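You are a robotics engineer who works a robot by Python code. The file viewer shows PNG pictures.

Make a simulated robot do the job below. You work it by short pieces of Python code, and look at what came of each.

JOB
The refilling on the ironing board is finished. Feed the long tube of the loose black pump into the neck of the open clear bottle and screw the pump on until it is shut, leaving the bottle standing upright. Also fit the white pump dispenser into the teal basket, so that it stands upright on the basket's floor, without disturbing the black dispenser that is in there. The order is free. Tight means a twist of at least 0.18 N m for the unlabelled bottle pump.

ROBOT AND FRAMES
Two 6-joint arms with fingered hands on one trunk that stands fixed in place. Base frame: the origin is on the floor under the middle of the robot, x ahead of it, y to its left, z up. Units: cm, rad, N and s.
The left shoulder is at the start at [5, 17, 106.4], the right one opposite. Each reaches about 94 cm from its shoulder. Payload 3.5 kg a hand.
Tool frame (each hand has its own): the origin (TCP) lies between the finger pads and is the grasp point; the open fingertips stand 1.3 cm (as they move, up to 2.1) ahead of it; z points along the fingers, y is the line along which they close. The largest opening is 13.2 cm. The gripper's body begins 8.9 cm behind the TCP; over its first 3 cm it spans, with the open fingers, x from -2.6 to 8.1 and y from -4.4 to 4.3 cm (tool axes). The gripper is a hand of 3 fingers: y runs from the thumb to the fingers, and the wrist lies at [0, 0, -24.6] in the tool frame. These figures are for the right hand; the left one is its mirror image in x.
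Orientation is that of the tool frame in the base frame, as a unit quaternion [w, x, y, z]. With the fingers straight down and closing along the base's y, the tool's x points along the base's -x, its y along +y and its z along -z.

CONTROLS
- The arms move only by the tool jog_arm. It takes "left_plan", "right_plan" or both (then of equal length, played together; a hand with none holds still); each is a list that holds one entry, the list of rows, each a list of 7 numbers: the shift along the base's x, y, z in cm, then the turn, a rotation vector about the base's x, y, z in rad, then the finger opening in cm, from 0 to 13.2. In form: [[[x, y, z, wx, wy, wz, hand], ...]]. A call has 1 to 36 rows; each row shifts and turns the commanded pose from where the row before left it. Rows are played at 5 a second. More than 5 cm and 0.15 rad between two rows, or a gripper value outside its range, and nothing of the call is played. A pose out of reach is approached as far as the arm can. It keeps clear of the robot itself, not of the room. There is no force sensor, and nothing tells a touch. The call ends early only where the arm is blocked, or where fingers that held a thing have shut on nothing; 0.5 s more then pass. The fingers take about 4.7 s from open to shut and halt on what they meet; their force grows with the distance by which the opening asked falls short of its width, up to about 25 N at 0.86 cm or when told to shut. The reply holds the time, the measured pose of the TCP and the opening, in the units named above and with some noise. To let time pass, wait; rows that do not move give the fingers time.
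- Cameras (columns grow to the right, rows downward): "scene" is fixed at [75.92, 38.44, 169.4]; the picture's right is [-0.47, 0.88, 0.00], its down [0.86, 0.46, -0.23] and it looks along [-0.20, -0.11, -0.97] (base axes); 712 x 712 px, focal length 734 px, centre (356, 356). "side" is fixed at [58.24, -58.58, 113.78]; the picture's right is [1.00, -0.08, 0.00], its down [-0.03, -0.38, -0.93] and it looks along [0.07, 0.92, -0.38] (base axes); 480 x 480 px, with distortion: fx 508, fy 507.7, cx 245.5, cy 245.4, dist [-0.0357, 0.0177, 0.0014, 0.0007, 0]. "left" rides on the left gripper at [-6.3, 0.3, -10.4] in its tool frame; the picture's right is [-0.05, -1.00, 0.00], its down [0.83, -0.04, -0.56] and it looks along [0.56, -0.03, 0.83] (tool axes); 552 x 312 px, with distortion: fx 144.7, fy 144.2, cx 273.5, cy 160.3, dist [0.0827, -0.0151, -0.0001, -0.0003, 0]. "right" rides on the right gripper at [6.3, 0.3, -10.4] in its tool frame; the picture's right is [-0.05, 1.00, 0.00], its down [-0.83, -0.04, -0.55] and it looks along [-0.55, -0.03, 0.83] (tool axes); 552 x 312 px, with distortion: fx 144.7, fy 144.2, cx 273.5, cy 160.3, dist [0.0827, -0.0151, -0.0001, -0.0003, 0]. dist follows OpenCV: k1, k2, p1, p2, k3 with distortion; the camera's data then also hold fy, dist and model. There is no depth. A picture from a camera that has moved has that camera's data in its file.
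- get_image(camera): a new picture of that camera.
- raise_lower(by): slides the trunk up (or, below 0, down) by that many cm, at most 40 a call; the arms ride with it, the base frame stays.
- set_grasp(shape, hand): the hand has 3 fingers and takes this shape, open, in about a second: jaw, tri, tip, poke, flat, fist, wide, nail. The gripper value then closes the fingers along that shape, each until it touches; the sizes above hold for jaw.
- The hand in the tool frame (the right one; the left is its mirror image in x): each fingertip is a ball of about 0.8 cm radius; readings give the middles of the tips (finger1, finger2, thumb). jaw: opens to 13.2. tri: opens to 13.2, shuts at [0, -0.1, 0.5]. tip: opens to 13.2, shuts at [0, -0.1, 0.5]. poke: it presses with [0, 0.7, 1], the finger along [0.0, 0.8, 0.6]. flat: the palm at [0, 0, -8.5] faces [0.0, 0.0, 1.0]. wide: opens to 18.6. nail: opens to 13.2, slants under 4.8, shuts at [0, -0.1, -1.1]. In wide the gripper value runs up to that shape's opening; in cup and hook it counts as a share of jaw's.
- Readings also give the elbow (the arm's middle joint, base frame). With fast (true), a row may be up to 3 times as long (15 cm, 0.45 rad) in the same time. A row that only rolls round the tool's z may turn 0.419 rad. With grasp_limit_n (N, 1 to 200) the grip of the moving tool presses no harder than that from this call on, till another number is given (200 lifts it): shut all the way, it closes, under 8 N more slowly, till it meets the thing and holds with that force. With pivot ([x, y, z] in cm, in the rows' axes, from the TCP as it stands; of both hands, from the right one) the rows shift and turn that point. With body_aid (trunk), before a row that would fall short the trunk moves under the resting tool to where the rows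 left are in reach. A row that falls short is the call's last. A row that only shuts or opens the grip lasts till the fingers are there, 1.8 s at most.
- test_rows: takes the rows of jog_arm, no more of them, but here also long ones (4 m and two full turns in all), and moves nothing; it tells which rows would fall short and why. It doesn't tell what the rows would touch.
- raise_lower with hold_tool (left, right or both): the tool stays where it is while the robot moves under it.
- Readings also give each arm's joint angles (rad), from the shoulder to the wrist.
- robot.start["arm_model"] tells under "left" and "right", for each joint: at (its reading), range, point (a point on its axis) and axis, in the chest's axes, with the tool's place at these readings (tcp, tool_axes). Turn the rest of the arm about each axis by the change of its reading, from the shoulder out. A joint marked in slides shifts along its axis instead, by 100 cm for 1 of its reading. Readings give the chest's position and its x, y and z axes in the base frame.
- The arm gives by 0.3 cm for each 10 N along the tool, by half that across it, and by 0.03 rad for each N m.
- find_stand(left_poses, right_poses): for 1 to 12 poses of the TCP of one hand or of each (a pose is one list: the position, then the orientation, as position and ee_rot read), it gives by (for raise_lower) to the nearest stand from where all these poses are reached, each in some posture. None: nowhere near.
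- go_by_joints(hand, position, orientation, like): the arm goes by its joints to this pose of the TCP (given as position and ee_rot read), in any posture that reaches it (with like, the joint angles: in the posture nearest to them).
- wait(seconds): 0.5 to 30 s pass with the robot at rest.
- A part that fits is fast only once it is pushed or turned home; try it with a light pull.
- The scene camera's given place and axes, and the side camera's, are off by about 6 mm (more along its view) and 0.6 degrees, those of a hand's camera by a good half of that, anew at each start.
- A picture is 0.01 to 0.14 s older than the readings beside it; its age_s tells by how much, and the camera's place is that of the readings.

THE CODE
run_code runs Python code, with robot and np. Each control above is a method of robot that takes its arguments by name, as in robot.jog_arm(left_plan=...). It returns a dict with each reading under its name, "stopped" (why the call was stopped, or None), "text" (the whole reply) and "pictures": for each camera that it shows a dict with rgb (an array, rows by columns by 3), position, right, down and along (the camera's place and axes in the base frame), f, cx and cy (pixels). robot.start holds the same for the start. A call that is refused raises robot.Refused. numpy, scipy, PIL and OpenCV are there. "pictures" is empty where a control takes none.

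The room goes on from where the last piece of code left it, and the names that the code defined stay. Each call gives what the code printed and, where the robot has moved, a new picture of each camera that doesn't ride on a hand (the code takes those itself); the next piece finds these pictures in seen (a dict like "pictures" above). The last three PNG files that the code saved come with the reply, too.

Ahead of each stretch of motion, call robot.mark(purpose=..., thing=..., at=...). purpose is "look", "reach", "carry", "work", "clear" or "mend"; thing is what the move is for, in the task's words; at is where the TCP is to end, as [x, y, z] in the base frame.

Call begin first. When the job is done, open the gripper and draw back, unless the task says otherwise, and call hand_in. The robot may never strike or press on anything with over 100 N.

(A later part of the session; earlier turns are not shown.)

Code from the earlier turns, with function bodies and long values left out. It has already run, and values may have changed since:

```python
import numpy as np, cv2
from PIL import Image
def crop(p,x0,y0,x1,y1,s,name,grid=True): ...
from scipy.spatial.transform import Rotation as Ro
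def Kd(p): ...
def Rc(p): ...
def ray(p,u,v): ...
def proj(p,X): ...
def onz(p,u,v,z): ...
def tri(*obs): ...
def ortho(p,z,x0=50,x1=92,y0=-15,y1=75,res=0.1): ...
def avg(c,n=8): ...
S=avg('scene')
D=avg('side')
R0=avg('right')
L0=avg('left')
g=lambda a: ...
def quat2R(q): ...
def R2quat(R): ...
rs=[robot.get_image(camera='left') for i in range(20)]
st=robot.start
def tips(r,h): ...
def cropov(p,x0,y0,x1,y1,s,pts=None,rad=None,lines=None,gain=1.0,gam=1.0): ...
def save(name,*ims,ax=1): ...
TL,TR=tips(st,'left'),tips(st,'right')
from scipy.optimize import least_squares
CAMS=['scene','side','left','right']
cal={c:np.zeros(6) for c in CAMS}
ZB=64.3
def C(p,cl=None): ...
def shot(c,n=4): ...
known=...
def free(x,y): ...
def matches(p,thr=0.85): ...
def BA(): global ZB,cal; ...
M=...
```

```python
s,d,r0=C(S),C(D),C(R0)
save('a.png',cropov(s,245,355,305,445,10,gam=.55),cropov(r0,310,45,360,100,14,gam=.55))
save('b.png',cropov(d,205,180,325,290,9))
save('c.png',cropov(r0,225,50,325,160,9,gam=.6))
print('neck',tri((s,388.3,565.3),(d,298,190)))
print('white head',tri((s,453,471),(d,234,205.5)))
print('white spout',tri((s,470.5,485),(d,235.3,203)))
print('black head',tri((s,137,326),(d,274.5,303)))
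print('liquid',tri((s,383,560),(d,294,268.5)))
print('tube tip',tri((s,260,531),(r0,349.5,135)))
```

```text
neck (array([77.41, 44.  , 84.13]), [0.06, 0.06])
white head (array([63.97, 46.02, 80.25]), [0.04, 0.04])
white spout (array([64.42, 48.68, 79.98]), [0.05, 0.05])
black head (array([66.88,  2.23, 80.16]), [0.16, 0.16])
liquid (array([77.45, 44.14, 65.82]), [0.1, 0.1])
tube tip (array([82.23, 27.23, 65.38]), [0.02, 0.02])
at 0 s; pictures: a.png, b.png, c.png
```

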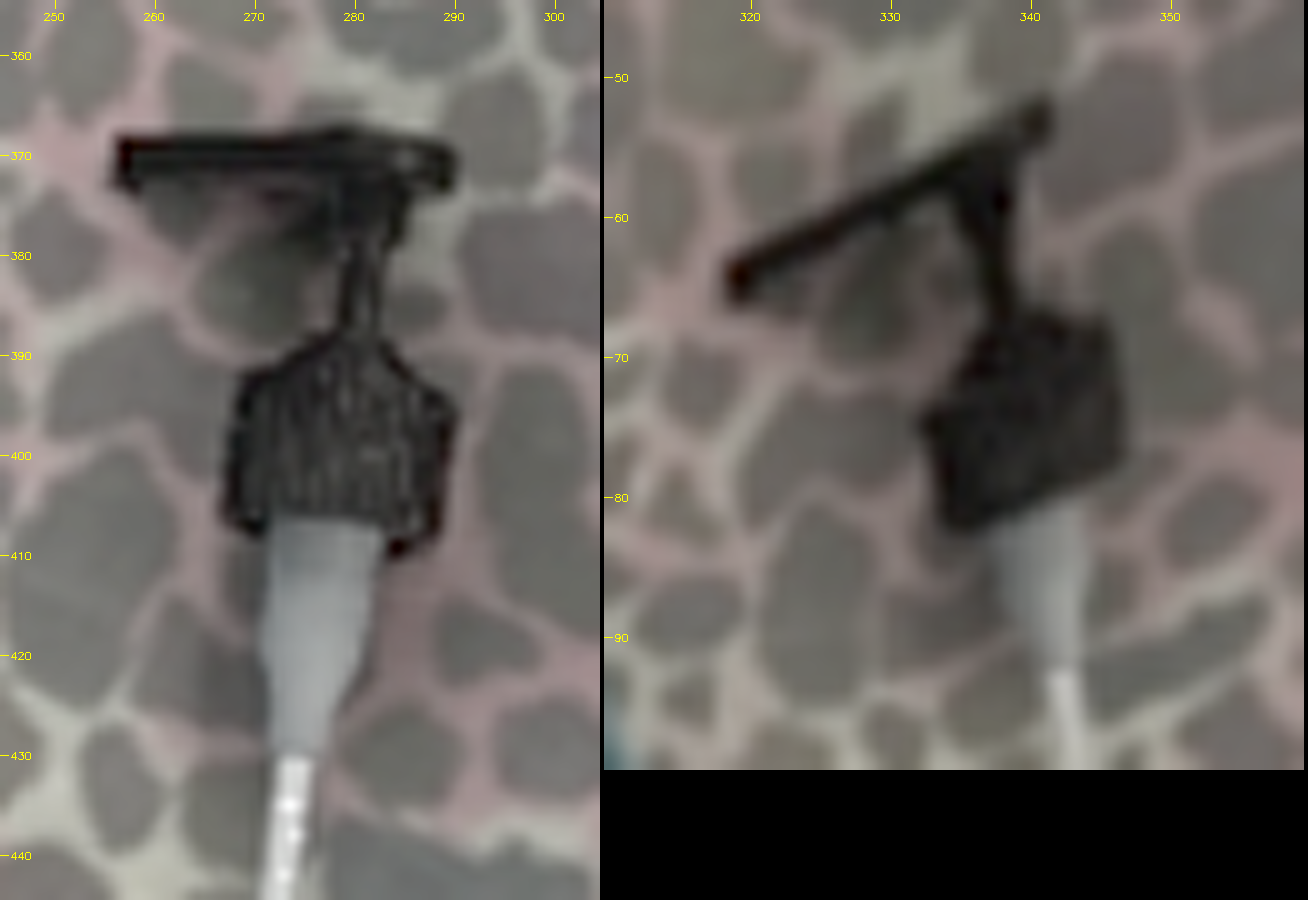

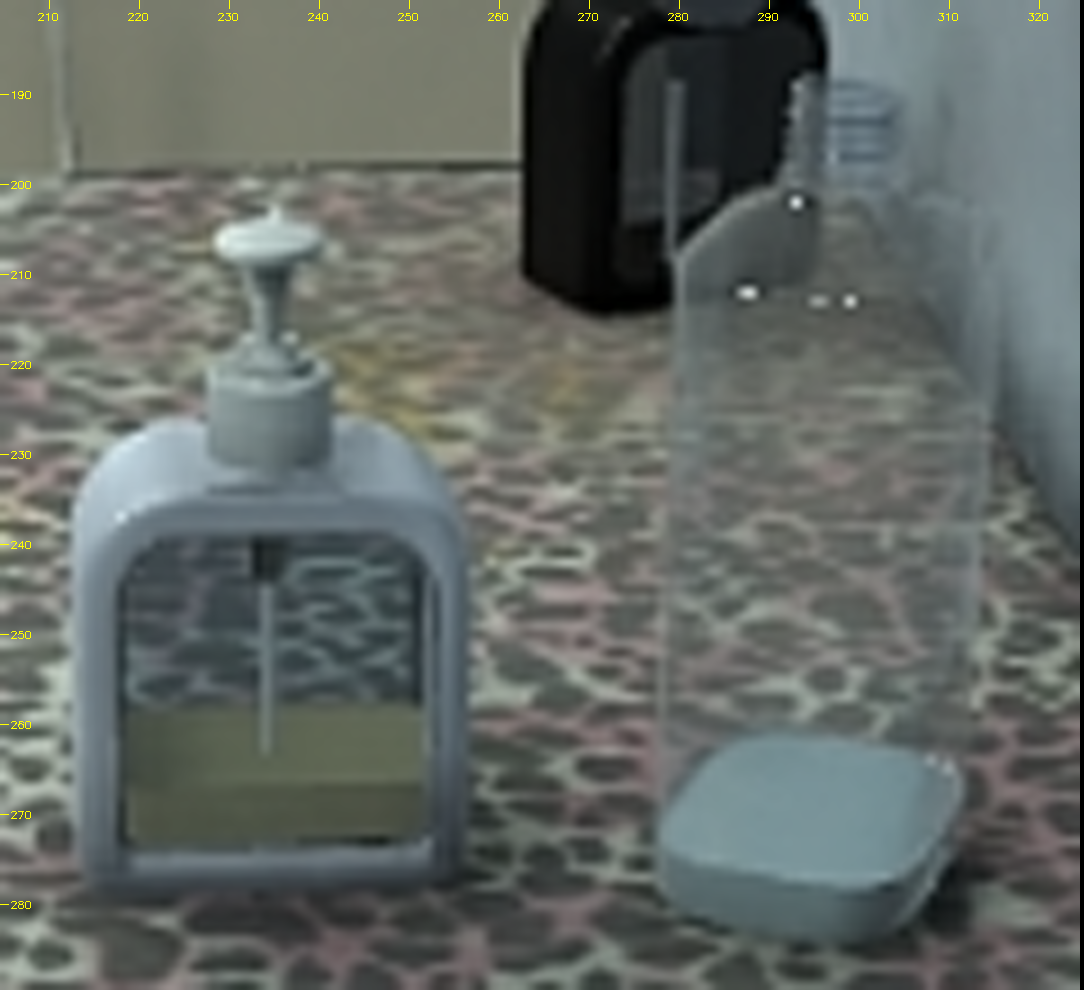

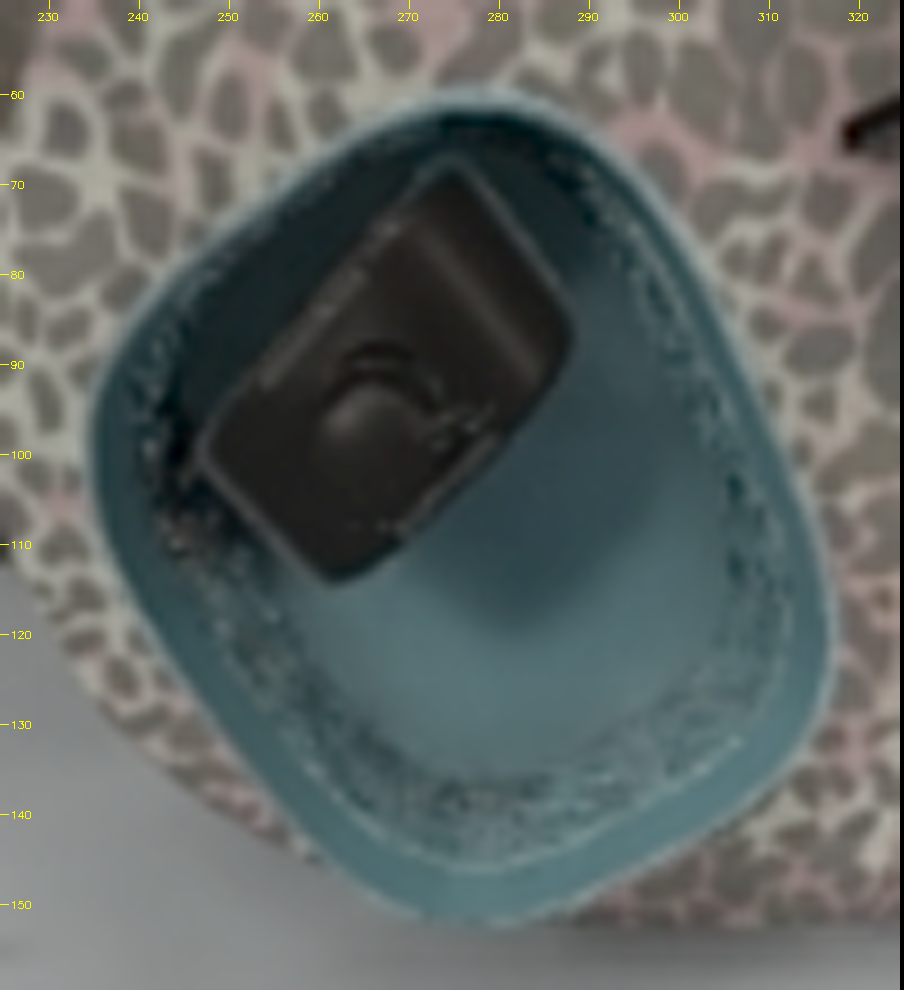

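```python
for nm,a,b in [('nozzle tip',(256,370.8),(318,65)),('head back',(290,371.3),(341.3,53)),('head top',(281.8,368),(335,55)),('collar c',(278.3,400.5),(339.7,75.2)),('collar bottom',(277.5,408.3),(340.7,80)),('body end',(274,430),(342.3,92)),('tip',(260,531.5),(349.5,135.5)),('collar L',(267.5,399.5),(333.3,78)),('collar R',(289.5,401.5),(346.2,72.5)),('collar top',(279.3,393),(338.8,70.7))]:
    print(nm,tri((s,*a),(r0,*b)),onz(s,*a,65.4))
# basket rim height: test
rim_s=[(78,400),(84,345),(100,313),(160,304),(190,311),(203,345),(203,395),(192,435),(160,451),(115,451),(88,437)]
rim_d=[(229,338),(240,321),(312,302),(340,309),(365,322),(378.5,340),(365,356),(330,370),(290,379),(260,372),(240,357)]
rim_r=[(235,100),(245,80),(277,60),(295,68),(309,92),(317,120),(310,137),(278,152),(258,140),(243,118)]
import itertools
def top(z,s_=30):
    im=np.full((900,900,3),255,np.uint8)
    f=lambda X:(int((X[1]+10)*s_),int((X[0]-57)*s_))
    for x in range(58,88,2): cv2.line(im,f((x,-10)),f((x,20)),(225,225,225),1); cv2.putText(im,str(x),f((x,-10)),0,.4,(0,0,0))
    for y in range(-8,20,2): cv2.line(im,f((57,y)),f((88,y)),(225,225,225),1); cv2.putText(im,str(y),f((57.5,y)),0,.4,(0,0,0))
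    for p,L,c in ((s,rim_s,(255,0,0)),(d,rim_d,(0,160,0)),(r0,rim_r,(0,0,255))):
        for uv in L: cv2.circle(im,f(onz(p,*uv,z)),4,c,-1)
    for uv in [(111,370),(110,395),(111,420),(116,440),(124,449)]: cv2.circle(im,f(onz(s,*uv,64.1)),4,(255,0,0),1)
    for uv in [(256,114),(262,125),(270,133),(278,135),(290,131),(300,124),(303,112),(299,95),(293,79)]: cv2.circle(im,f(onz(r0,*uv,64.1)),4,(0,0,255),1)
    for uv in [(137,378.5),(197,364)]: cv2.circle(im,f(onz(s,*uv,64.1)),5,(0,0,0),-1)
    cv2.polylines(im,[np.array([f(onz(r0,*uv,73)) for uv in [(246,100),(275,66),(289.5,86),(262,116)]])],True,(0,0,0),1)
    return im,f
im,f=top(73.8); save('a.png',im)
# white dispenser
for uv in [(445,434.5),(480,452),(444.5,521),(407.5,502)]: print('white',onz(s,*uv,73))
def ony(p,u,v,y):
    o,r=ray(p,u,v); return o+r*(y-o[1])/r[1]
for uv in [(213,278.5),(256,277.5),(234,234),(234,238.5),(234,273.5),(217.5,255),(251.5,255),(212.5,243),(257,243)]: print('white side',uv,ony(d,*uv,43.4))
for uv in [(228,221),(241.5,221),(228,229.5),(241.5,229.5)]: print('white collar',ony(d,*uv,46))
for uv in [(292.3,190),(304.7,190.5),(292,200),(279.5,209),(315,208),(278,274)]: print('bottle',ony(d,*uv,44))
save('b.png',ortho(s,65.8,70,85,36,52,0.02),ortho(s,79.5,70,85,36,52,0.02))
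print('wall', onz(r0,173,113,0),onz(r0,220,112,0),onz(s,0,405,0),onz(s,65,440,0))
```

```text
nozzle tip (array([62.57, 14.95, 63.97]), [0.0, 0.0]) [62.74 15.27 65.4 ]
head back (array([60.54, 19.73, 65.66]), [0.06, 0.06]) [60.44 19.69 65.4 ]
head top (array([60.73, 18.39, 65.54]), [0.13, 0.13]) [60.58 18.39 65.4 ]
collar c (array([65.06, 20.37, 65.66]), [0.01, 0.01]) [65.02 20.33 65.4 ]
collar bottom (array([66.13, 20.85, 65.75]), [0.03, 0.03]) [66.07 20.8  65.4 ]
body end (array([69.07, 21.96, 65.65]), [0.0, 0.0]) [69.05 21.92 65.4 ]
tip (array([82.32, 27.25, 65.47]), [0.03, 0.03]) [82.3  27.26 65.4 ]
collar L (array([65.62, 18.91, 65.51]), [0.03, 0.03]) [65.64 18.88 65.4 ]
collar R (array([64.51, 21.86, 65.75]), [0.1, 0.1]) [64.38 21.84 65.4 ]
collar top (array([64.05, 19.95, 65.64]), [0.04, 0.04]) [63.99 19.91 65.4 ]
white [59.25 43.5  73.  ]
white [59.13 48.63 73.  ]
white [69.33 48.5  73.  ]
white [69.46 43.16 73.  ]
white side (213, 278.5) [59.13 43.4  64.19]
white side (256, 277.5) [68.73 43.4  64.17]
white side (234, 234) [63.79 43.4  74.67]
white side (234, 238.5) [63.79 43.4  73.63]
white side (234, 273.5) [63.8  43.4  65.29]
white side (217.5, 255) [60.19 43.4  69.84]
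white side (251.5, 255) [67.64 43.4  69.67]
white side (212.5, 243) [59.15 43.4  72.68]
white side (257, 243) [68.8  43.4  72.48]
white collar [62.62 46.   76.74]
white collar [65.57 46.   76.69]
white collar [62.62 46.   74.77]
white collar [65.59 46.   74.71]
bottle [76.13 44.   84.15]
bottle [78.79 44.   84.01]
bottle [76.17 44.   81.95]
bottle [73.55 44.   79.97]
bottle [81.24 44.   80.09]
bottle [73.75 44.   64.62]
wall [ 89.45 -71.27   0.  ] [ 89.72 -37.58   0.  ] [ 90.29 -48.2    0.  ] [ 89.93 -30.19   0.  ]
at 0 s; pictures: a.png, b.png
```

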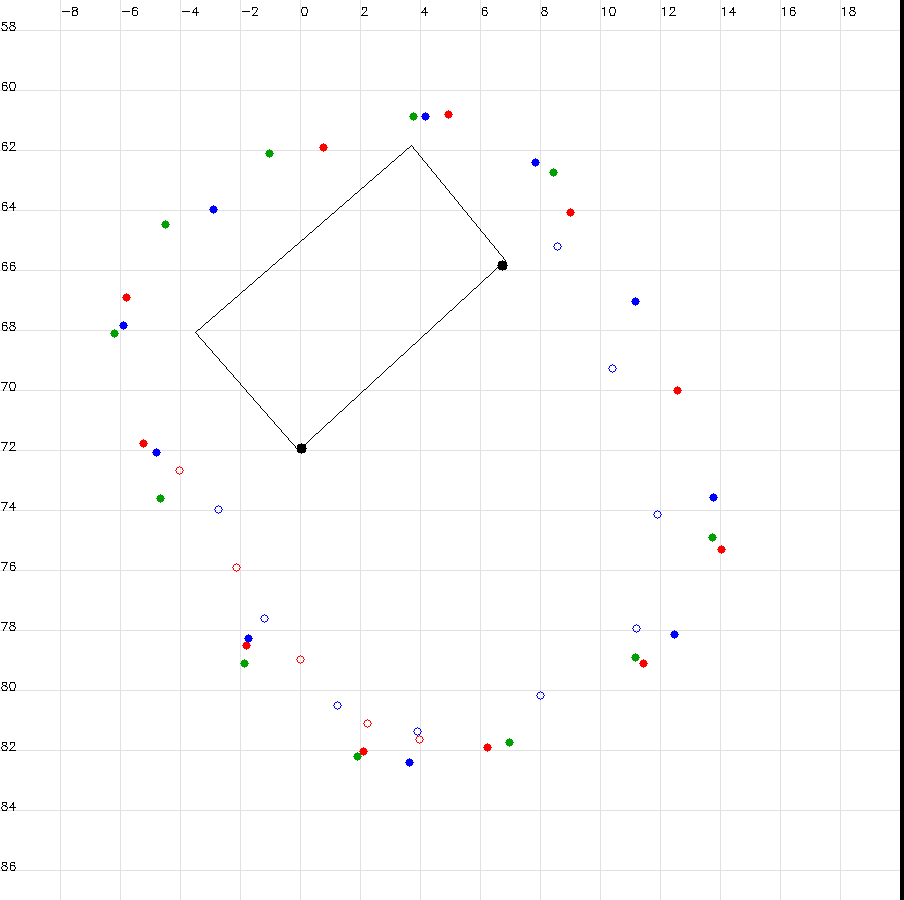

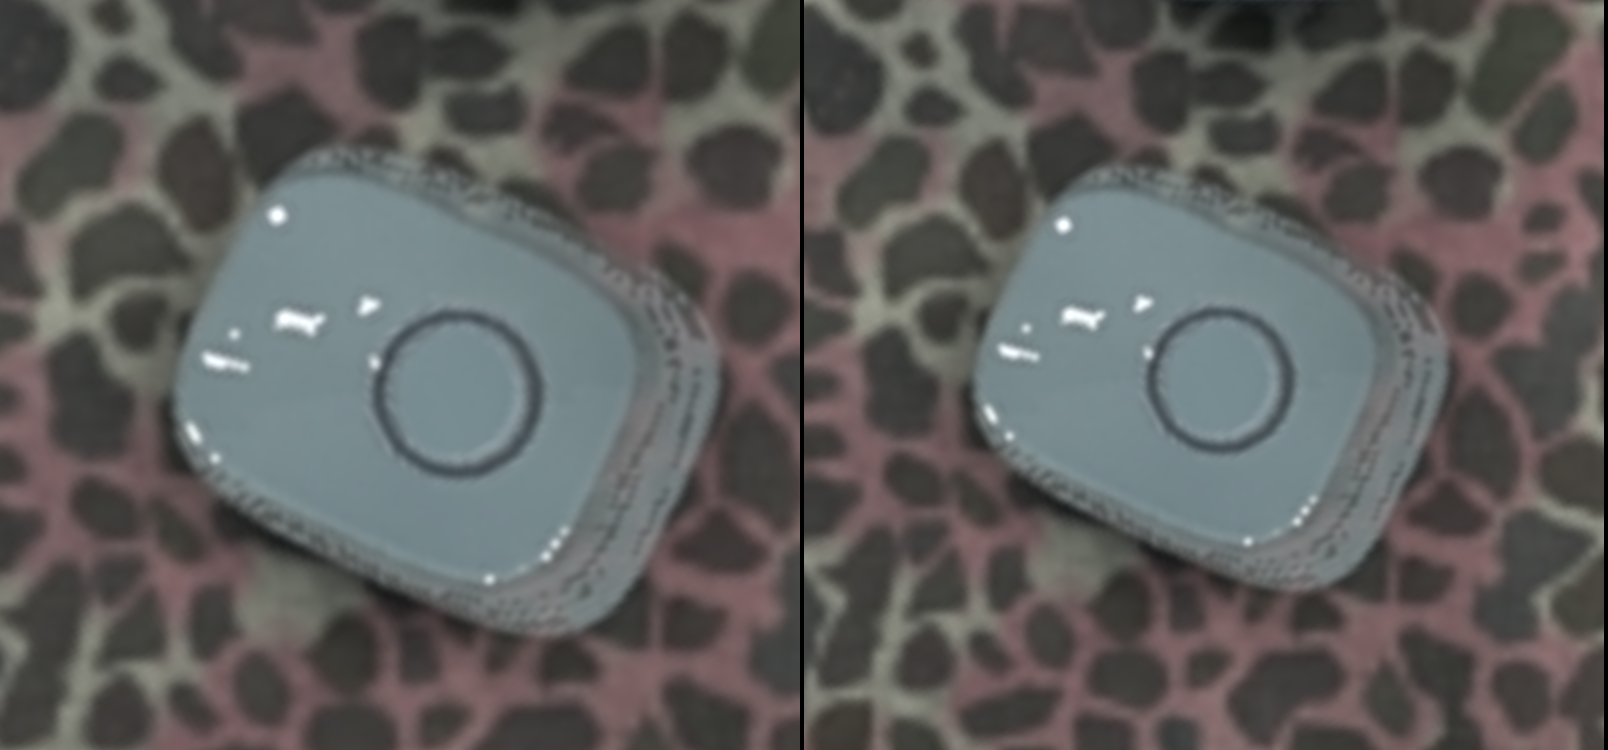

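```python
from scipy.spatial.transform import Slerp
from scipy.ndimage import gaussian_filter1d
AM=st['arm_model']; last=st
def FK(h,q,ch=None):
    m=AM[h]; T=np.eye(4)
    for i in range(7):
        a=np.array(m['axis'][i]); 
        if not a.any(): continue
        a=a/np.linalg.norm(a); dq=q[i]-m['at'][i]; E=np.eye(4)
        if m['slides'][i]: E[:3,3]=a*100*dq
        else:
            R=Ro.from_rotvec(a*dq).as_matrix();p=np.array(m['point'][i]);E[:3,:3]=R;E[:3,3]=p-R@p
        T=T@E
    A=np.array(last['chest axes']).T; c=np.array(last['chest position'])
    return c+A@(T[:3,:3]@m['tcp']+T[:3,3]), A@T[:3,:3]@np.array(m['tool_axes']).T
def IK(h,p,R,q0):
    idx=[0,1,3,4,5,6]
    def f(v):
        q=np.zeros(7);q[idx]=v;pp,RR=FK(h,q)
        return np.r_[(pp-p)/20,Ro.from_matrix(RR@R.T).as_rotvec()]
    o=least_squares(f,np.array(q0)[idx],method='lm');q=np.zeros(7);q[idx]=o.x;return q
def Rz(a): return Ro.from_euler('z',a,degrees=True).as_matrix()
def Ry(a): return Ro.from_euler('y',a,degrees=True).as_matrix()
RD=np.diag([-1.,1,-1])
def ori(az,tilt): return Rz(az)@Ry(-tilt)@RD   # fingers lean by tilt from straight down toward azimuth az
cmd={h:[np.array(st[h+'_position'],float),RD.copy(),13.2] for h in('left','right')}
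def path(h,wps,v=4.0,w=0.13,smooth=1.2,ramp=3,n=None,start=None):
    # wps: (pos,R,grip[,speed factor]); grip is asked from the start of that leg
    p0,R0_,g0=start or cmd[h]
    Ps=[p0]+[np.array(x[0],float) for x in wps];Rs=[R0_]+[x[1] for x in wps];G=[x[2] for x in wps]
    T=[0]
    for i,x in enumerate(wps):
        k=x[3] if len(x)>3 else 1
        T.append(T[-1]+max(np.linalg.norm(Ps[i+1]-Ps[i])/v,Ro.from_matrix(Rs[i+1]@Rs[i].T).magnitude()/w,1e-3)/k)
    T=np.array(T); pad=ramp/2+0.0
    dt=0.02; t=np.arange(-2*pad,T[-1]+2*pad+dt,dt); tc=np.clip(t,0,T[-1])
    Pp=np.stack([np.interp(tc,T,np.array(Ps)[:,k]) for k in range(3)],1)
    Q=Slerp(T,Ro.from_matrix(np.array(Rs)))(tc).as_quat()
    for i in range(1,len(Q)):
        if Q[i]@Q[i-1]<0: Q[i]*=-1
    from scipy.ndimage import uniform_filter1d
    k=int(2*pad/dt)|1
    Pp=uniform_filter1d(Pp,k,axis=0,mode='nearest');Q=uniform_filter1d(Q,k,axis=0,mode='nearest')
    n=n or int(np.ceil(T[-1]+2*pad)); out=[]
    for tt in np.linspace(-pad,T[-1]+pad,n+1)[1:]:
        i=np.argmin(abs(t-tt)); leg=min(max(np.searchsorted(T,tt)-1,0),len(G)-1)
        out.append((Pp[i],Ro.from_quat(Q[i]).as_matrix(),G[leg]))
    out[-1]=(Ps[-1],Rs[-1],G[-1]); return out
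def rows(h,poses,start=None):
    p,R,_=start or cmd[h];o=[]
    for pp,RR,gg in poses:
        o.append([float(x) for x in np.r_[pp-p,Ro.from_matrix(RR@R.T).as_rotvec(),gg]]);p,R=pp,RR
    return o
def joints(h,poses,q=None,show=3):
    q=last[h+'_joint angles'] if q is None else q; rg=np.array(AM[h]['range'])
    for i,(p,R,_) in enumerate(poses):
        q2=IK(h,p,R,q);bad=((q2<rg[:,0]-1e-6)|(q2>rg[:,1]+1e-6)).any();j=np.abs(q2-q).max();q=q2
        if bad or i%show==0 or i==len(poses)-1: print(i,p,np.array2string(q,precision=3),'step %.2f'%j,'OUT' if bad else '')
    return q
def report(r,hs=('left','right')):
    print('t',r['t'],'stopped',r['stopped'],'chest',r['chest position'][2])
    for h in hs:
        e=Ro.from_matrix(quat2R(r[h+'_ee_rot'])@cmd[h][1].T).as_rotvec()
        print(h,r[h+'_position'],'dp',np.array(r[h+'_position'])-cmd[h][0],'drot',np.array2string(e,precision=4),'w',r[h+'_gripper_width'],r[h+'_fingertips'],r[h+'_joint angles'])
def run(h=None,poses=None,both=None,**kw):
    global last
    both=both or {h:poses}
    r=robot.jog_arm(**{k+'_plan':[rows(k,v)] for k,v in both.items()},**kw)
    for k,v in both.items(): cmd[k]=[v[-1][0].copy(),v[-1][1].copy(),v[-1][2]]
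    last=r; report(r,tuple(both))
    if r['stopped']: print(r['text'])
    return r
COL=np.array([65.05,20.36,65.4]); RP=ori(21.8,17)
GP=COL-0.45*RP[:,2]
pre=GP-7*RP[:,2]
pa=path('right',[(GP-14*RP[:,2],RP,6.5),(pre,RP,6.5)])
q=joints('right',pa)
print(robot.test_rows(right_plan=[rows('right',pa+[(GP,RP,6.5)])])['text'])
RI=ori(80,73)@Rz(180)
print(RP[:,0],RI[:,0],ori(80,107)[:,0], 'axis in tool',RP.T@Rz(21.8)@[1,0,0])
```

```text
0 [66.46  3.58 99.55] [-0.324  1.838  0.     0.249 -0.001 -1.832 -1.256] step 0.02 
3 [64.69  8.62 92.81] [-0.412  1.743  0.     0.213 -0.016 -1.641 -1.292] step 0.09 
6 [62.36 15.28 83.91] [-0.53   1.594  0.     0.182 -0.045 -1.368 -1.331] step 0.09 
9 [62.38 19.28 74.85] [-0.586  1.439  0.     0.193 -0.065 -1.149 -1.347] step 0.05 
11 [63.03 19.55 72.52] [-0.584  1.403  0.     0.203 -0.066 -1.113 -1.347] step 0.01 
every row is in reach
right fingertips at the last pose, as now bent (base frame): [[61.1, 26.8, 65.3], [63.2, 27.6, 66.0], [67.7, 13.4, 65.7]]
[-0.89 -0.36 -0.29] [0.05 0.29 0.96] [ 0.05  0.29 -0.96] axis in tool [-0.96  0.    0.29]
at 0 s; pictures: scene, side
```

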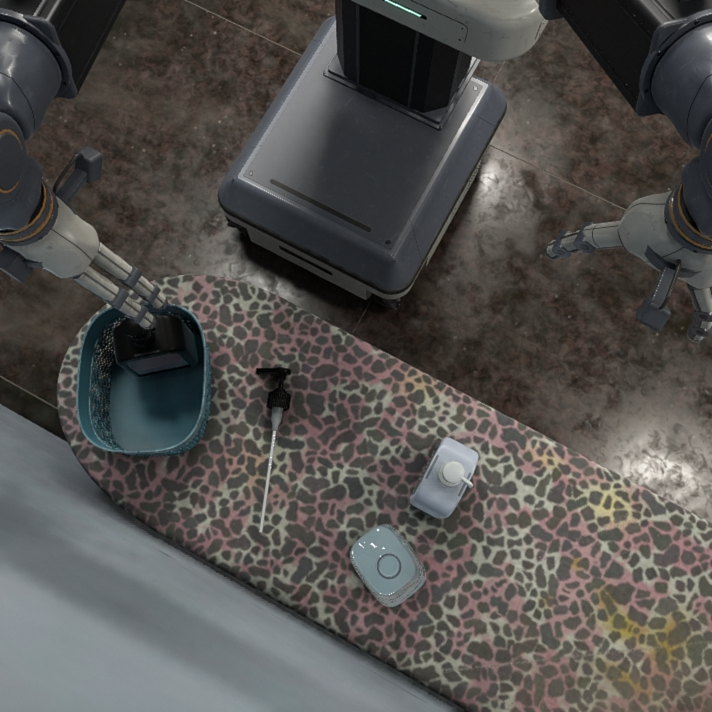

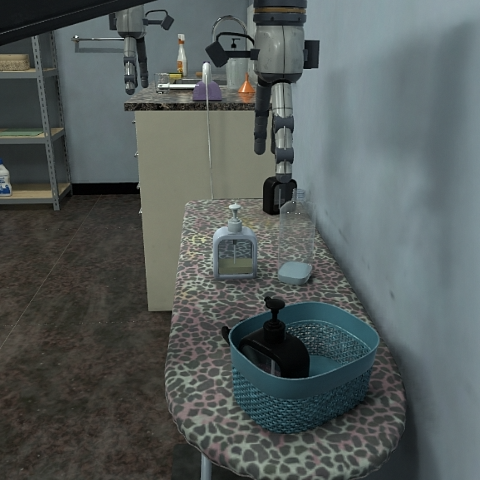

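```python
W=np.array([58.,23.])
ax_t=RP.T@Rz(21.8)@[1,0,0]
ready=np.array([55,0,105.])
pb=path('right',[(GP+[0,0,6],RP,0,.6),(GP+[-3,-2,20],Slerp([0,1],Ro.from_matrix([RP,RI]))(.25).as_matrix(),0),(ready,RI,0)],w=0.145,start=(GP,RP,0))
q1=joints('right',pb,q,show=2)
print([ (p+R@(ax_t*18.6)).round(0) for p,R,_ in pb[::2]])
RI2=ori(72,73)@Rz(180)
pc=path('right',[([*W,105],RI2,0),([*W,85],RI2,0)],start=pb[-1]); q2=joints('right',pc,q1)
pd_=path('right',[([*W,85],ori(72,0)@Rz(180),0)],start=pc[-1]); q3=joints('right',pd_,q2)
print('LEFT')
RW=ori(-1,27);GW=np.array([64.0,45.95,72.4])-0.45*RW[:,2]
RB=Rz(-64)@RW;GB=np.array([75.4,5.6,72.7])-0.45*RB[:,2]
RT=ori(-25,70);GT=np.array([77.42,44.05,73])
RT2=ori(-55,70)
pl=path('left',[(GW+[0,0,12],RW,9),(GW,RW,9),(GW+[0,0,14],RW,0),(GB+[0,0,14],RB,0),(GB,RB,0),(GB+[0,0,14],RB,0),(GT-10*RT[:,2],RT,13),(GT,RT,13),([*W,75],RT2,0)])
joints('left',pl,show=4);
```

```text
0 [64.93 20.31 66.22] [-0.577  1.313  0.     0.236 -0.067 -1.023 -1.347] step 0.09 
2 [64.91 20.3  69.27] [-0.577  1.359  0.     0.229 -0.062 -1.07  -1.349] step 0.03 
4 [64.26 19.87 74.76] [-0.551  1.447  0.     0.219  0.02  -1.19  -1.304] step 0.07 
6 [62.93 18.98 81.15] [-0.493  1.546  0.     0.212  0.182 -1.35  -1.176] step 0.08 
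8 [61.66 17.38 86.36] [-0.419  1.615  0.     0.203  0.349 -1.472 -1.023] step 0.09 
10 [60.57 14.72 89.59] [-0.327  1.643  0.     0.188  0.519 -1.548 -0.873] step 0.09 
12 [59.5  11.91 92.54] [-0.232  1.657  0.     0.169  0.686 -1.601 -0.71 ] step 0.08 
14 [58.44  9.09 95.48] [-0.139  1.665  0.     0.146  0.847 -1.631 -0.533] step 0.09 
16 [57.37  6.27 98.43] [-0.05   1.671  0.     0.119  0.998 -1.638 -0.342] step 0.10 
18 [ 56.31   3.46 101.38] [ 0.036  1.677  0.     0.088  1.134 -1.621 -0.139] step 0.10 
20 [ 55.35   0.92 104.04] [ 0.109  1.688  0.     0.057  1.239 -1.586  0.056] step 0.09 
22 [ 55.   0. 105.] [ 0.135  1.694  0.     0.046  1.272 -1.569  0.129] step 0.02 
[array([82., 27., 66.]), array([82., 27., 69.]), array([82., 25., 74.]), array([81., 21., 78.]), array([79., 17., 80.]), array([77., 12., 80.]), array([73.,  8., 81.]), array([69.,  5., 81.]), array([65.,  2., 82.]), array([60.,  1., 83.]), array([56.,  0., 85.]), array([55.,  0., 86.])]
0 [ 55.08   0.64 105.  ] [ 0.12   1.694  0.     0.045  1.269 -1.552  0.135] step 0.02 
3 [ 56.26   9.68 105.  ] [-0.082  1.695  0.     0.042  1.226 -1.31   0.217] step 0.10 
6 [ 57.69  20.61 104.18] [-0.32   1.672  0.     0.063  1.151 -1.021  0.317] step 0.08 
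9 [58.   23.   94.75] [-0.368  1.479  0.     0.071  1.264 -0.893  0.123] step 0.10 
12 [58.   23.   85.65] [-0.368  1.299  0.     0.088  1.411 -0.851 -0.106] step 0.05 
13 [58. 23. 85.] [-0.368  1.287  0.     0.089  1.422 -0.849 -0.122] step 0.02 
0 [58. 23. 85.] [-0.371  1.297  0.     0.089  1.385 -0.846 -0.09 ] step 0.04 
3 [58. 23. 85.] [-0.42   1.429  0.     0.096  0.889 -0.898  0.348] step 0.21 
6 [58. 23. 85.] [-0.511  1.557  0.     0.139  0.415 -1.149  0.732] step 0.14 
9 [58. 23. 85.] [-0.605  1.614  0.     0.206  0.116 -1.463  0.916] step 0.11 
12 [58. 23. 85.] [-0.648  1.618  0.     0.244  0.    -1.618  0.962] step 0.02 
LEFT
0 [ 44.28  50.68 104.52] [ 0.714  1.986  0.     0.142  0.008 -1.977  0.86 ] step 0.02 
4 [53.46 48.45 95.24] [ 0.635  1.806  0.     0.127  0.137 -1.623  0.947] step 0.11 
8 [63.1  46.12 83.4 ] [ 0.556  1.554  0.     0.135  0.261 -1.176  0.944] step 0.10 
12 [63.8  45.95 77.91] [ 0.55   1.453  0.     0.141  0.283 -1.064  0.914] step 0.04 
16 [65.71 39.28 86.85] [ 0.459  1.613  0.     0.134  0.299 -1.245  0.865] step 0.05 
20 [70.12 23.9  86.97] [ 0.237  1.613  0.     0.156  0.366 -1.312  0.663] step 0.06 
24 [74.4   8.98 86.68] [ 0.026  1.604  0.     0.217  0.418 -1.382  0.466] step 0.05 
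28 [75.31  5.79 76.19] [-0.016  1.444  0.     0.24   0.444 -1.256  0.354] step 0.03 
32 [75.02  7.75 85.55] [ 0.02   1.581  0.     0.223  0.457 -1.359  0.397] step 0.03 
36 [72.84 22.09 82.98] [ 0.3    1.474  0.     0.168  0.727 -1.18   0.194] step 0.08 
40 [70.52 37.36 79.12] [ 0.591  1.318  0.     0.173  1.093 -1.102 -0.084] step 0.09 
44 [73.01 46.02 74.78] [ 0.691  1.206  0.     0.232  1.365 -1.05  -0.23 ] step 0.04 
48 [70.11 36.13 73.75] [ 0.616  1.167  0.     0.198  1.353 -1.151 -0.301] step 0.06 
52 [59.81 24.96 74.81] [ 0.575  1.122  0.     0.116  1.286 -1.349 -0.402] step 0.04 
54 [58. 23. 75.] [ 0.562  1.113  0.     0.102  1.274 -1.378 -0.42 ] step 0.01
at 0 s; pictures: none, as the robot has not moved
```

```python
robot.mark(purpose='reach',thing='loose black pump',at=[float(x) for x in GP])
pre=GP-5*RP[:,2]
run('right',path('right',[(GP-16*RP[:,2],RP,6.0),(pre,RP,6.0,.8)]))
r1=shot('right');s1=shot('scene');d1=shot('side')
M.append(matches(r1,0.8));print(len(M[-1][1]));BA()
r1=C(r1);s=C(S);r0=C(R0);d=C(D)
pp=[onz(s,*a,ZB+1.6) for a in [(281.8,368),(278.3,400.5),(277.5,408.3),(274,430),(260,531.5),(267.5,399.5),(289.5,401.5),(279.3,393)]]
print(np.array(pp))
save('a.png',cropov(r1,170,20,380,260,4.5,pp+list(tips(last,'right')),gam=.6))
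save('b.png',cropov(C(s1),170,280,350,460,5,tips(last,'right'),.8))
```

```text
t 3.8 stopped None chest 106.41
right [63.4, 19.86, 70.85] dp [-0.17  0.09  0.24] drot [-0.      0.0022 -0.0018] w 5.94 [[1.15, 3.75, 0.51], [-1.28, 3.72, 0.47], [0.0, -3.86, 0.37]] [-0.583, 1.382, 0.0, 0.209, -0.066, -1.093, -1.346]
30
scene [ 0.59 -0.06 -1.05] [ 0.09 -0.14 -0.32]
side [-0.01  0.3   0.37] [ 0.15  0.   -0.54]
left [ 0.05 -0.02  0.15] [-0.25  0.25  0.24]
right [-0.2   0.41  0.74] [-0.06  0.23 -0.07]
ZB 64.0066249116658 0.08012273459623573 rms 0.2709713687415939 known [-0.26 -0.14 -1.08 -0.59  2.12  1.15  0.33 -0.11 -0.11  0.34  0.19  1.29
  0.   -0.57  0.67  0.23 -0.17  0.25 -0.12 -0.48 -0.65  1.61  1.94  0.58
 -0.08  1.1   0.06 -0.5  -0.28  0.22 -1.88 -1.1 ]
[[60.54 18.29 65.61]
 [64.97 20.25 65.61]
 [66.01 20.71 65.61]
 [68.98 21.84 65.61]
 [82.18 27.2  65.61]
 [65.58 18.8  65.61]
 [64.32 21.75 65.61]
 [63.94 19.82 65.61]]
at 4 s; pictures: scene, side, a.png, b.png
```

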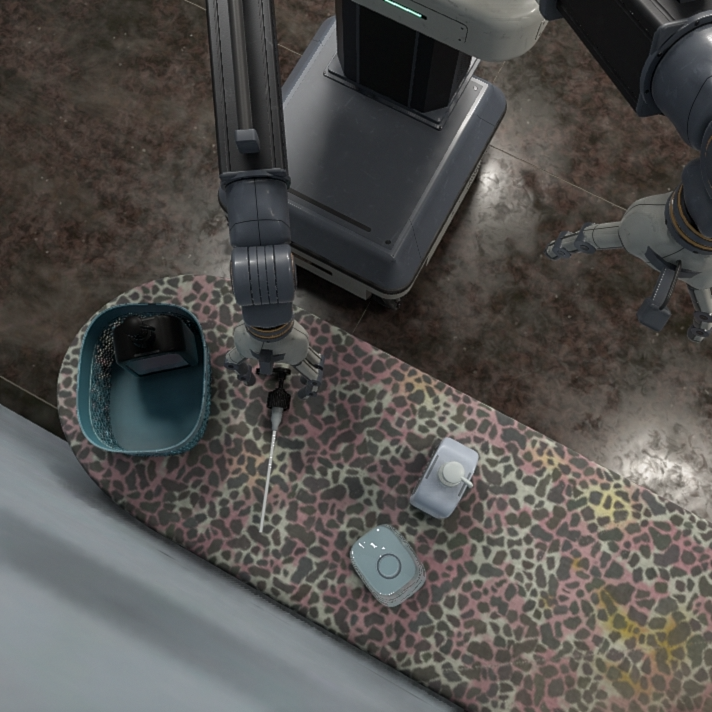

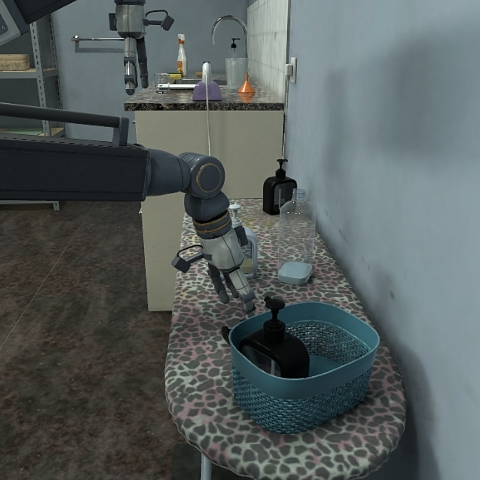

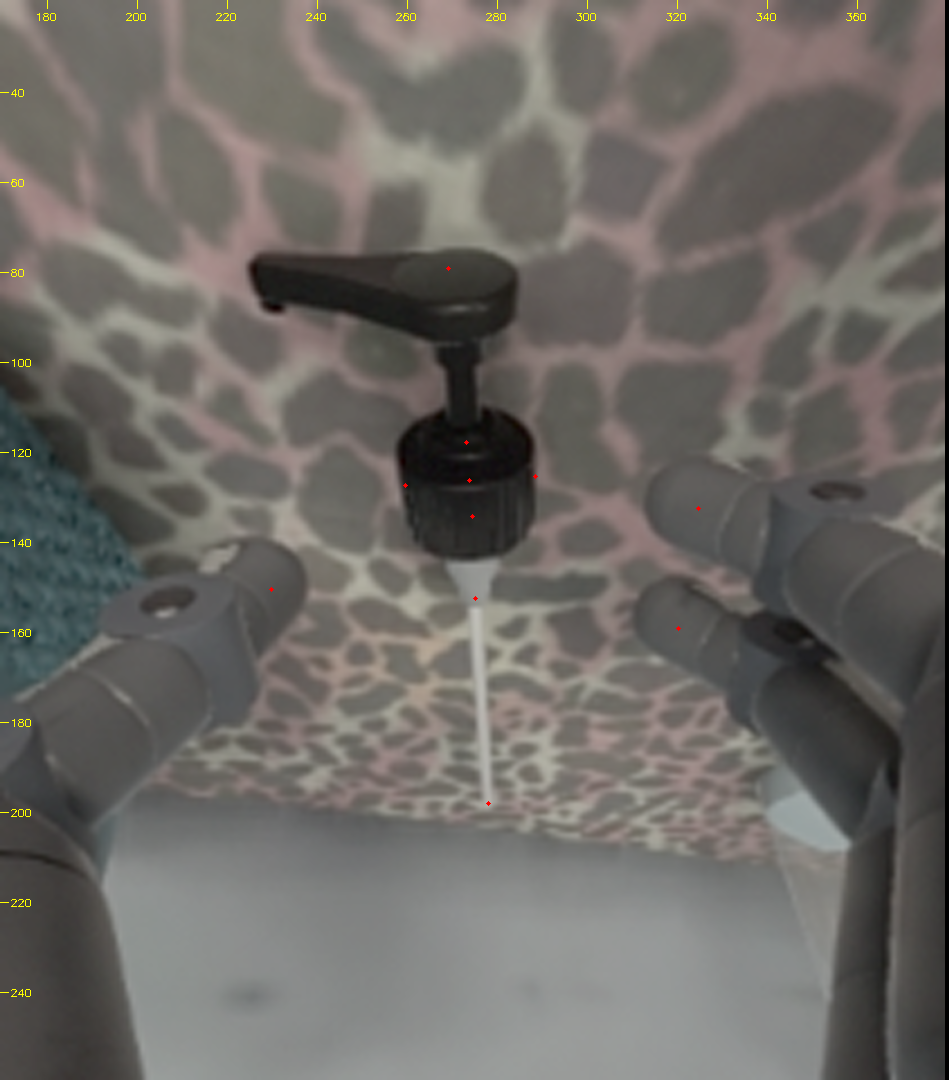

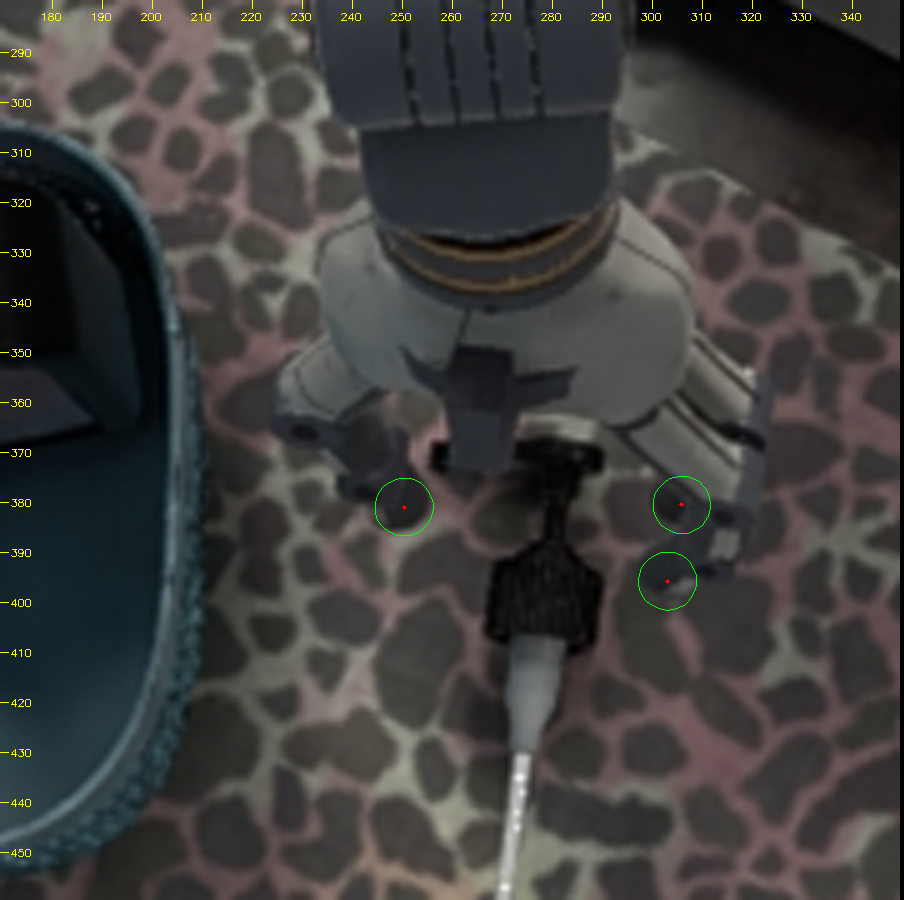

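```python
a_,b_=onz(r1,273.5,126.7,ZB+3.2),onz(r1,274,143.3,ZB+3.2)
print(a_,b_,(a_+b_)/2,np.linalg.norm(a_-b_))
COL=np.array([64.97,20.22,65.55]); COL[:2]=(COL[:2]+((a_+b_)/2)[:2])/2
assert np.linalg.norm(COL[:2]-[64.97,20.22])<.25
GP=COL-0.45*RP[:,2]
robot.mark(purpose='reach',thing='loose black pump',at=[float(x) for x in GP])
run('right',path('right',[(GP,RP,5.0)],v=2,ramp=2)+[(GP,RP,5.0),(GP,RP,0)],grasp_limit_n=12)
r2=shot('right');s1=shot('scene')
save('a.png',cropov(r2,170,20,380,260,4.5,list(tips(last,'right')),gam=.6))
```

```text
[63.87 19.82 67.21] [65.97 20.61 67.21] [64.92 20.22 67.21] 2.246110570133963
t 6.7 stopped None chest 106.41
right [64.65, 20.18, 66.22] dp [-0.17  0.01  0.24] drot [-0.      0.0022 -0.0018] w 2.92 [[1.27, 2.18, 0.49], [-1.17, 2.17, 0.54], [0.01, -2.21, 0.35]] [-0.578, 1.316, 0.0, 0.232, -0.066, -1.026, -1.346]
at 7 s; pictures: scene, side, a.png
```

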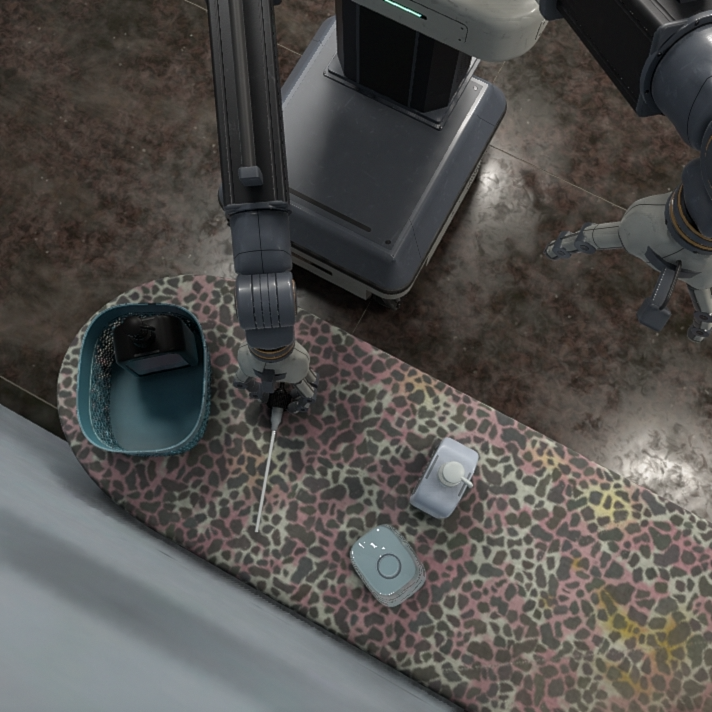

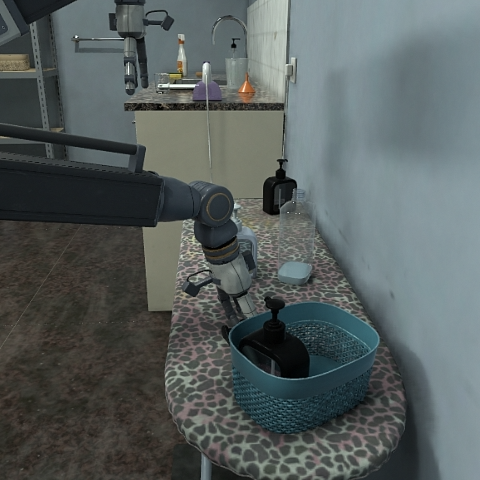

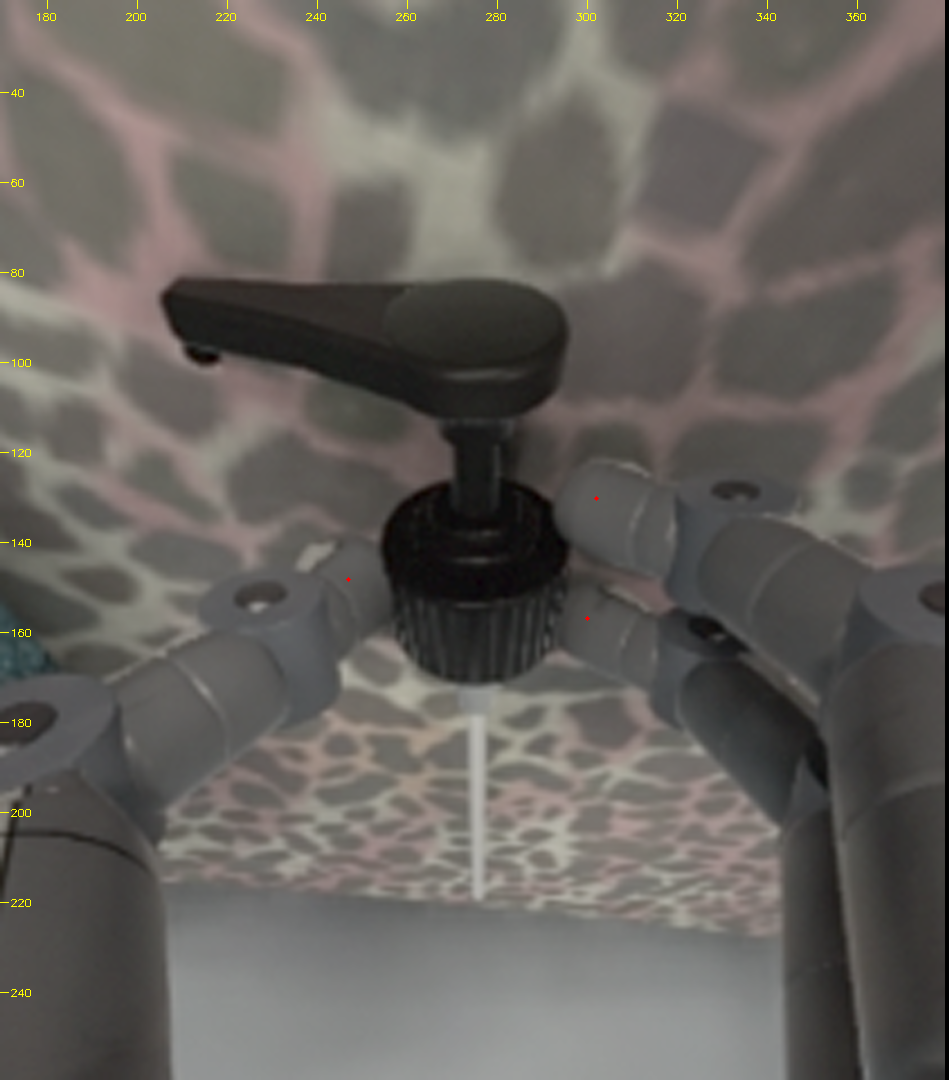

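```python
cmd['right'][0]+=[-0.17,0.05,0.24]; cmd['right'][1]=Ro.from_rotvec([0,.0022,-.0018]).as_matrix()@cmd['right'][1]
def sl(A,B,t): return Slerp([0,1],Ro.from_matrix([A,B]))(t).as_matrix()
ready=np.array([55,0,106.])
RI=ori(78,73)@Rz(180)
pb=path('right',[(GP+[0,0,5],RP,0,.6),(GP+[-3,-1,28],sl(RP,RI,.3),0),(ready,RI,0)],w=0.145)
print([ (p+R@(ax_t*18.6)).round(0) for p,R,_ in pb[::2]])
robot.mark(purpose='carry',thing='loose black pump',at=[float(x) for x in ready])
run('right',pb)
r3=shot('right');s3=shot('scene');d3=shot('side')
save('a.png',cropov(r3,170,20,380,260,4.5,list(tips(last,'right')),gam=.6))
save('b.png',cropov(d3,150,30,300,310,4,list(tips(last,'right'))))
```

```text
[array([82., 27., 67.]), array([82., 27., 70.]), array([82., 25., 75.]), array([81., 22., 81.]), array([80., 19., 86.]), array([77., 14., 87.]), array([74., 10., 86.]), array([70.,  6., 85.]), array([65.,  3., 85.]), array([60.,  1., 86.]), array([56.,  0., 87.]), array([55.,  0., 87.])]
t 11.8 stopped None chest 106.41
right [55.1, -0.25, 106.09] dp [ 0.1  -0.25  0.09] drot [-0.004   0.0013 -0.0014] w 2.83 [[1.27, 2.18, 0.49], [-1.27, 2.09, 0.51], [0.03, -2.3, 0.42]] [0.14, 1.724, 0.0, 0.04, 1.264, -1.55, 0.168]
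at 12 s; pictures: scene, side, a.png, b.png
```

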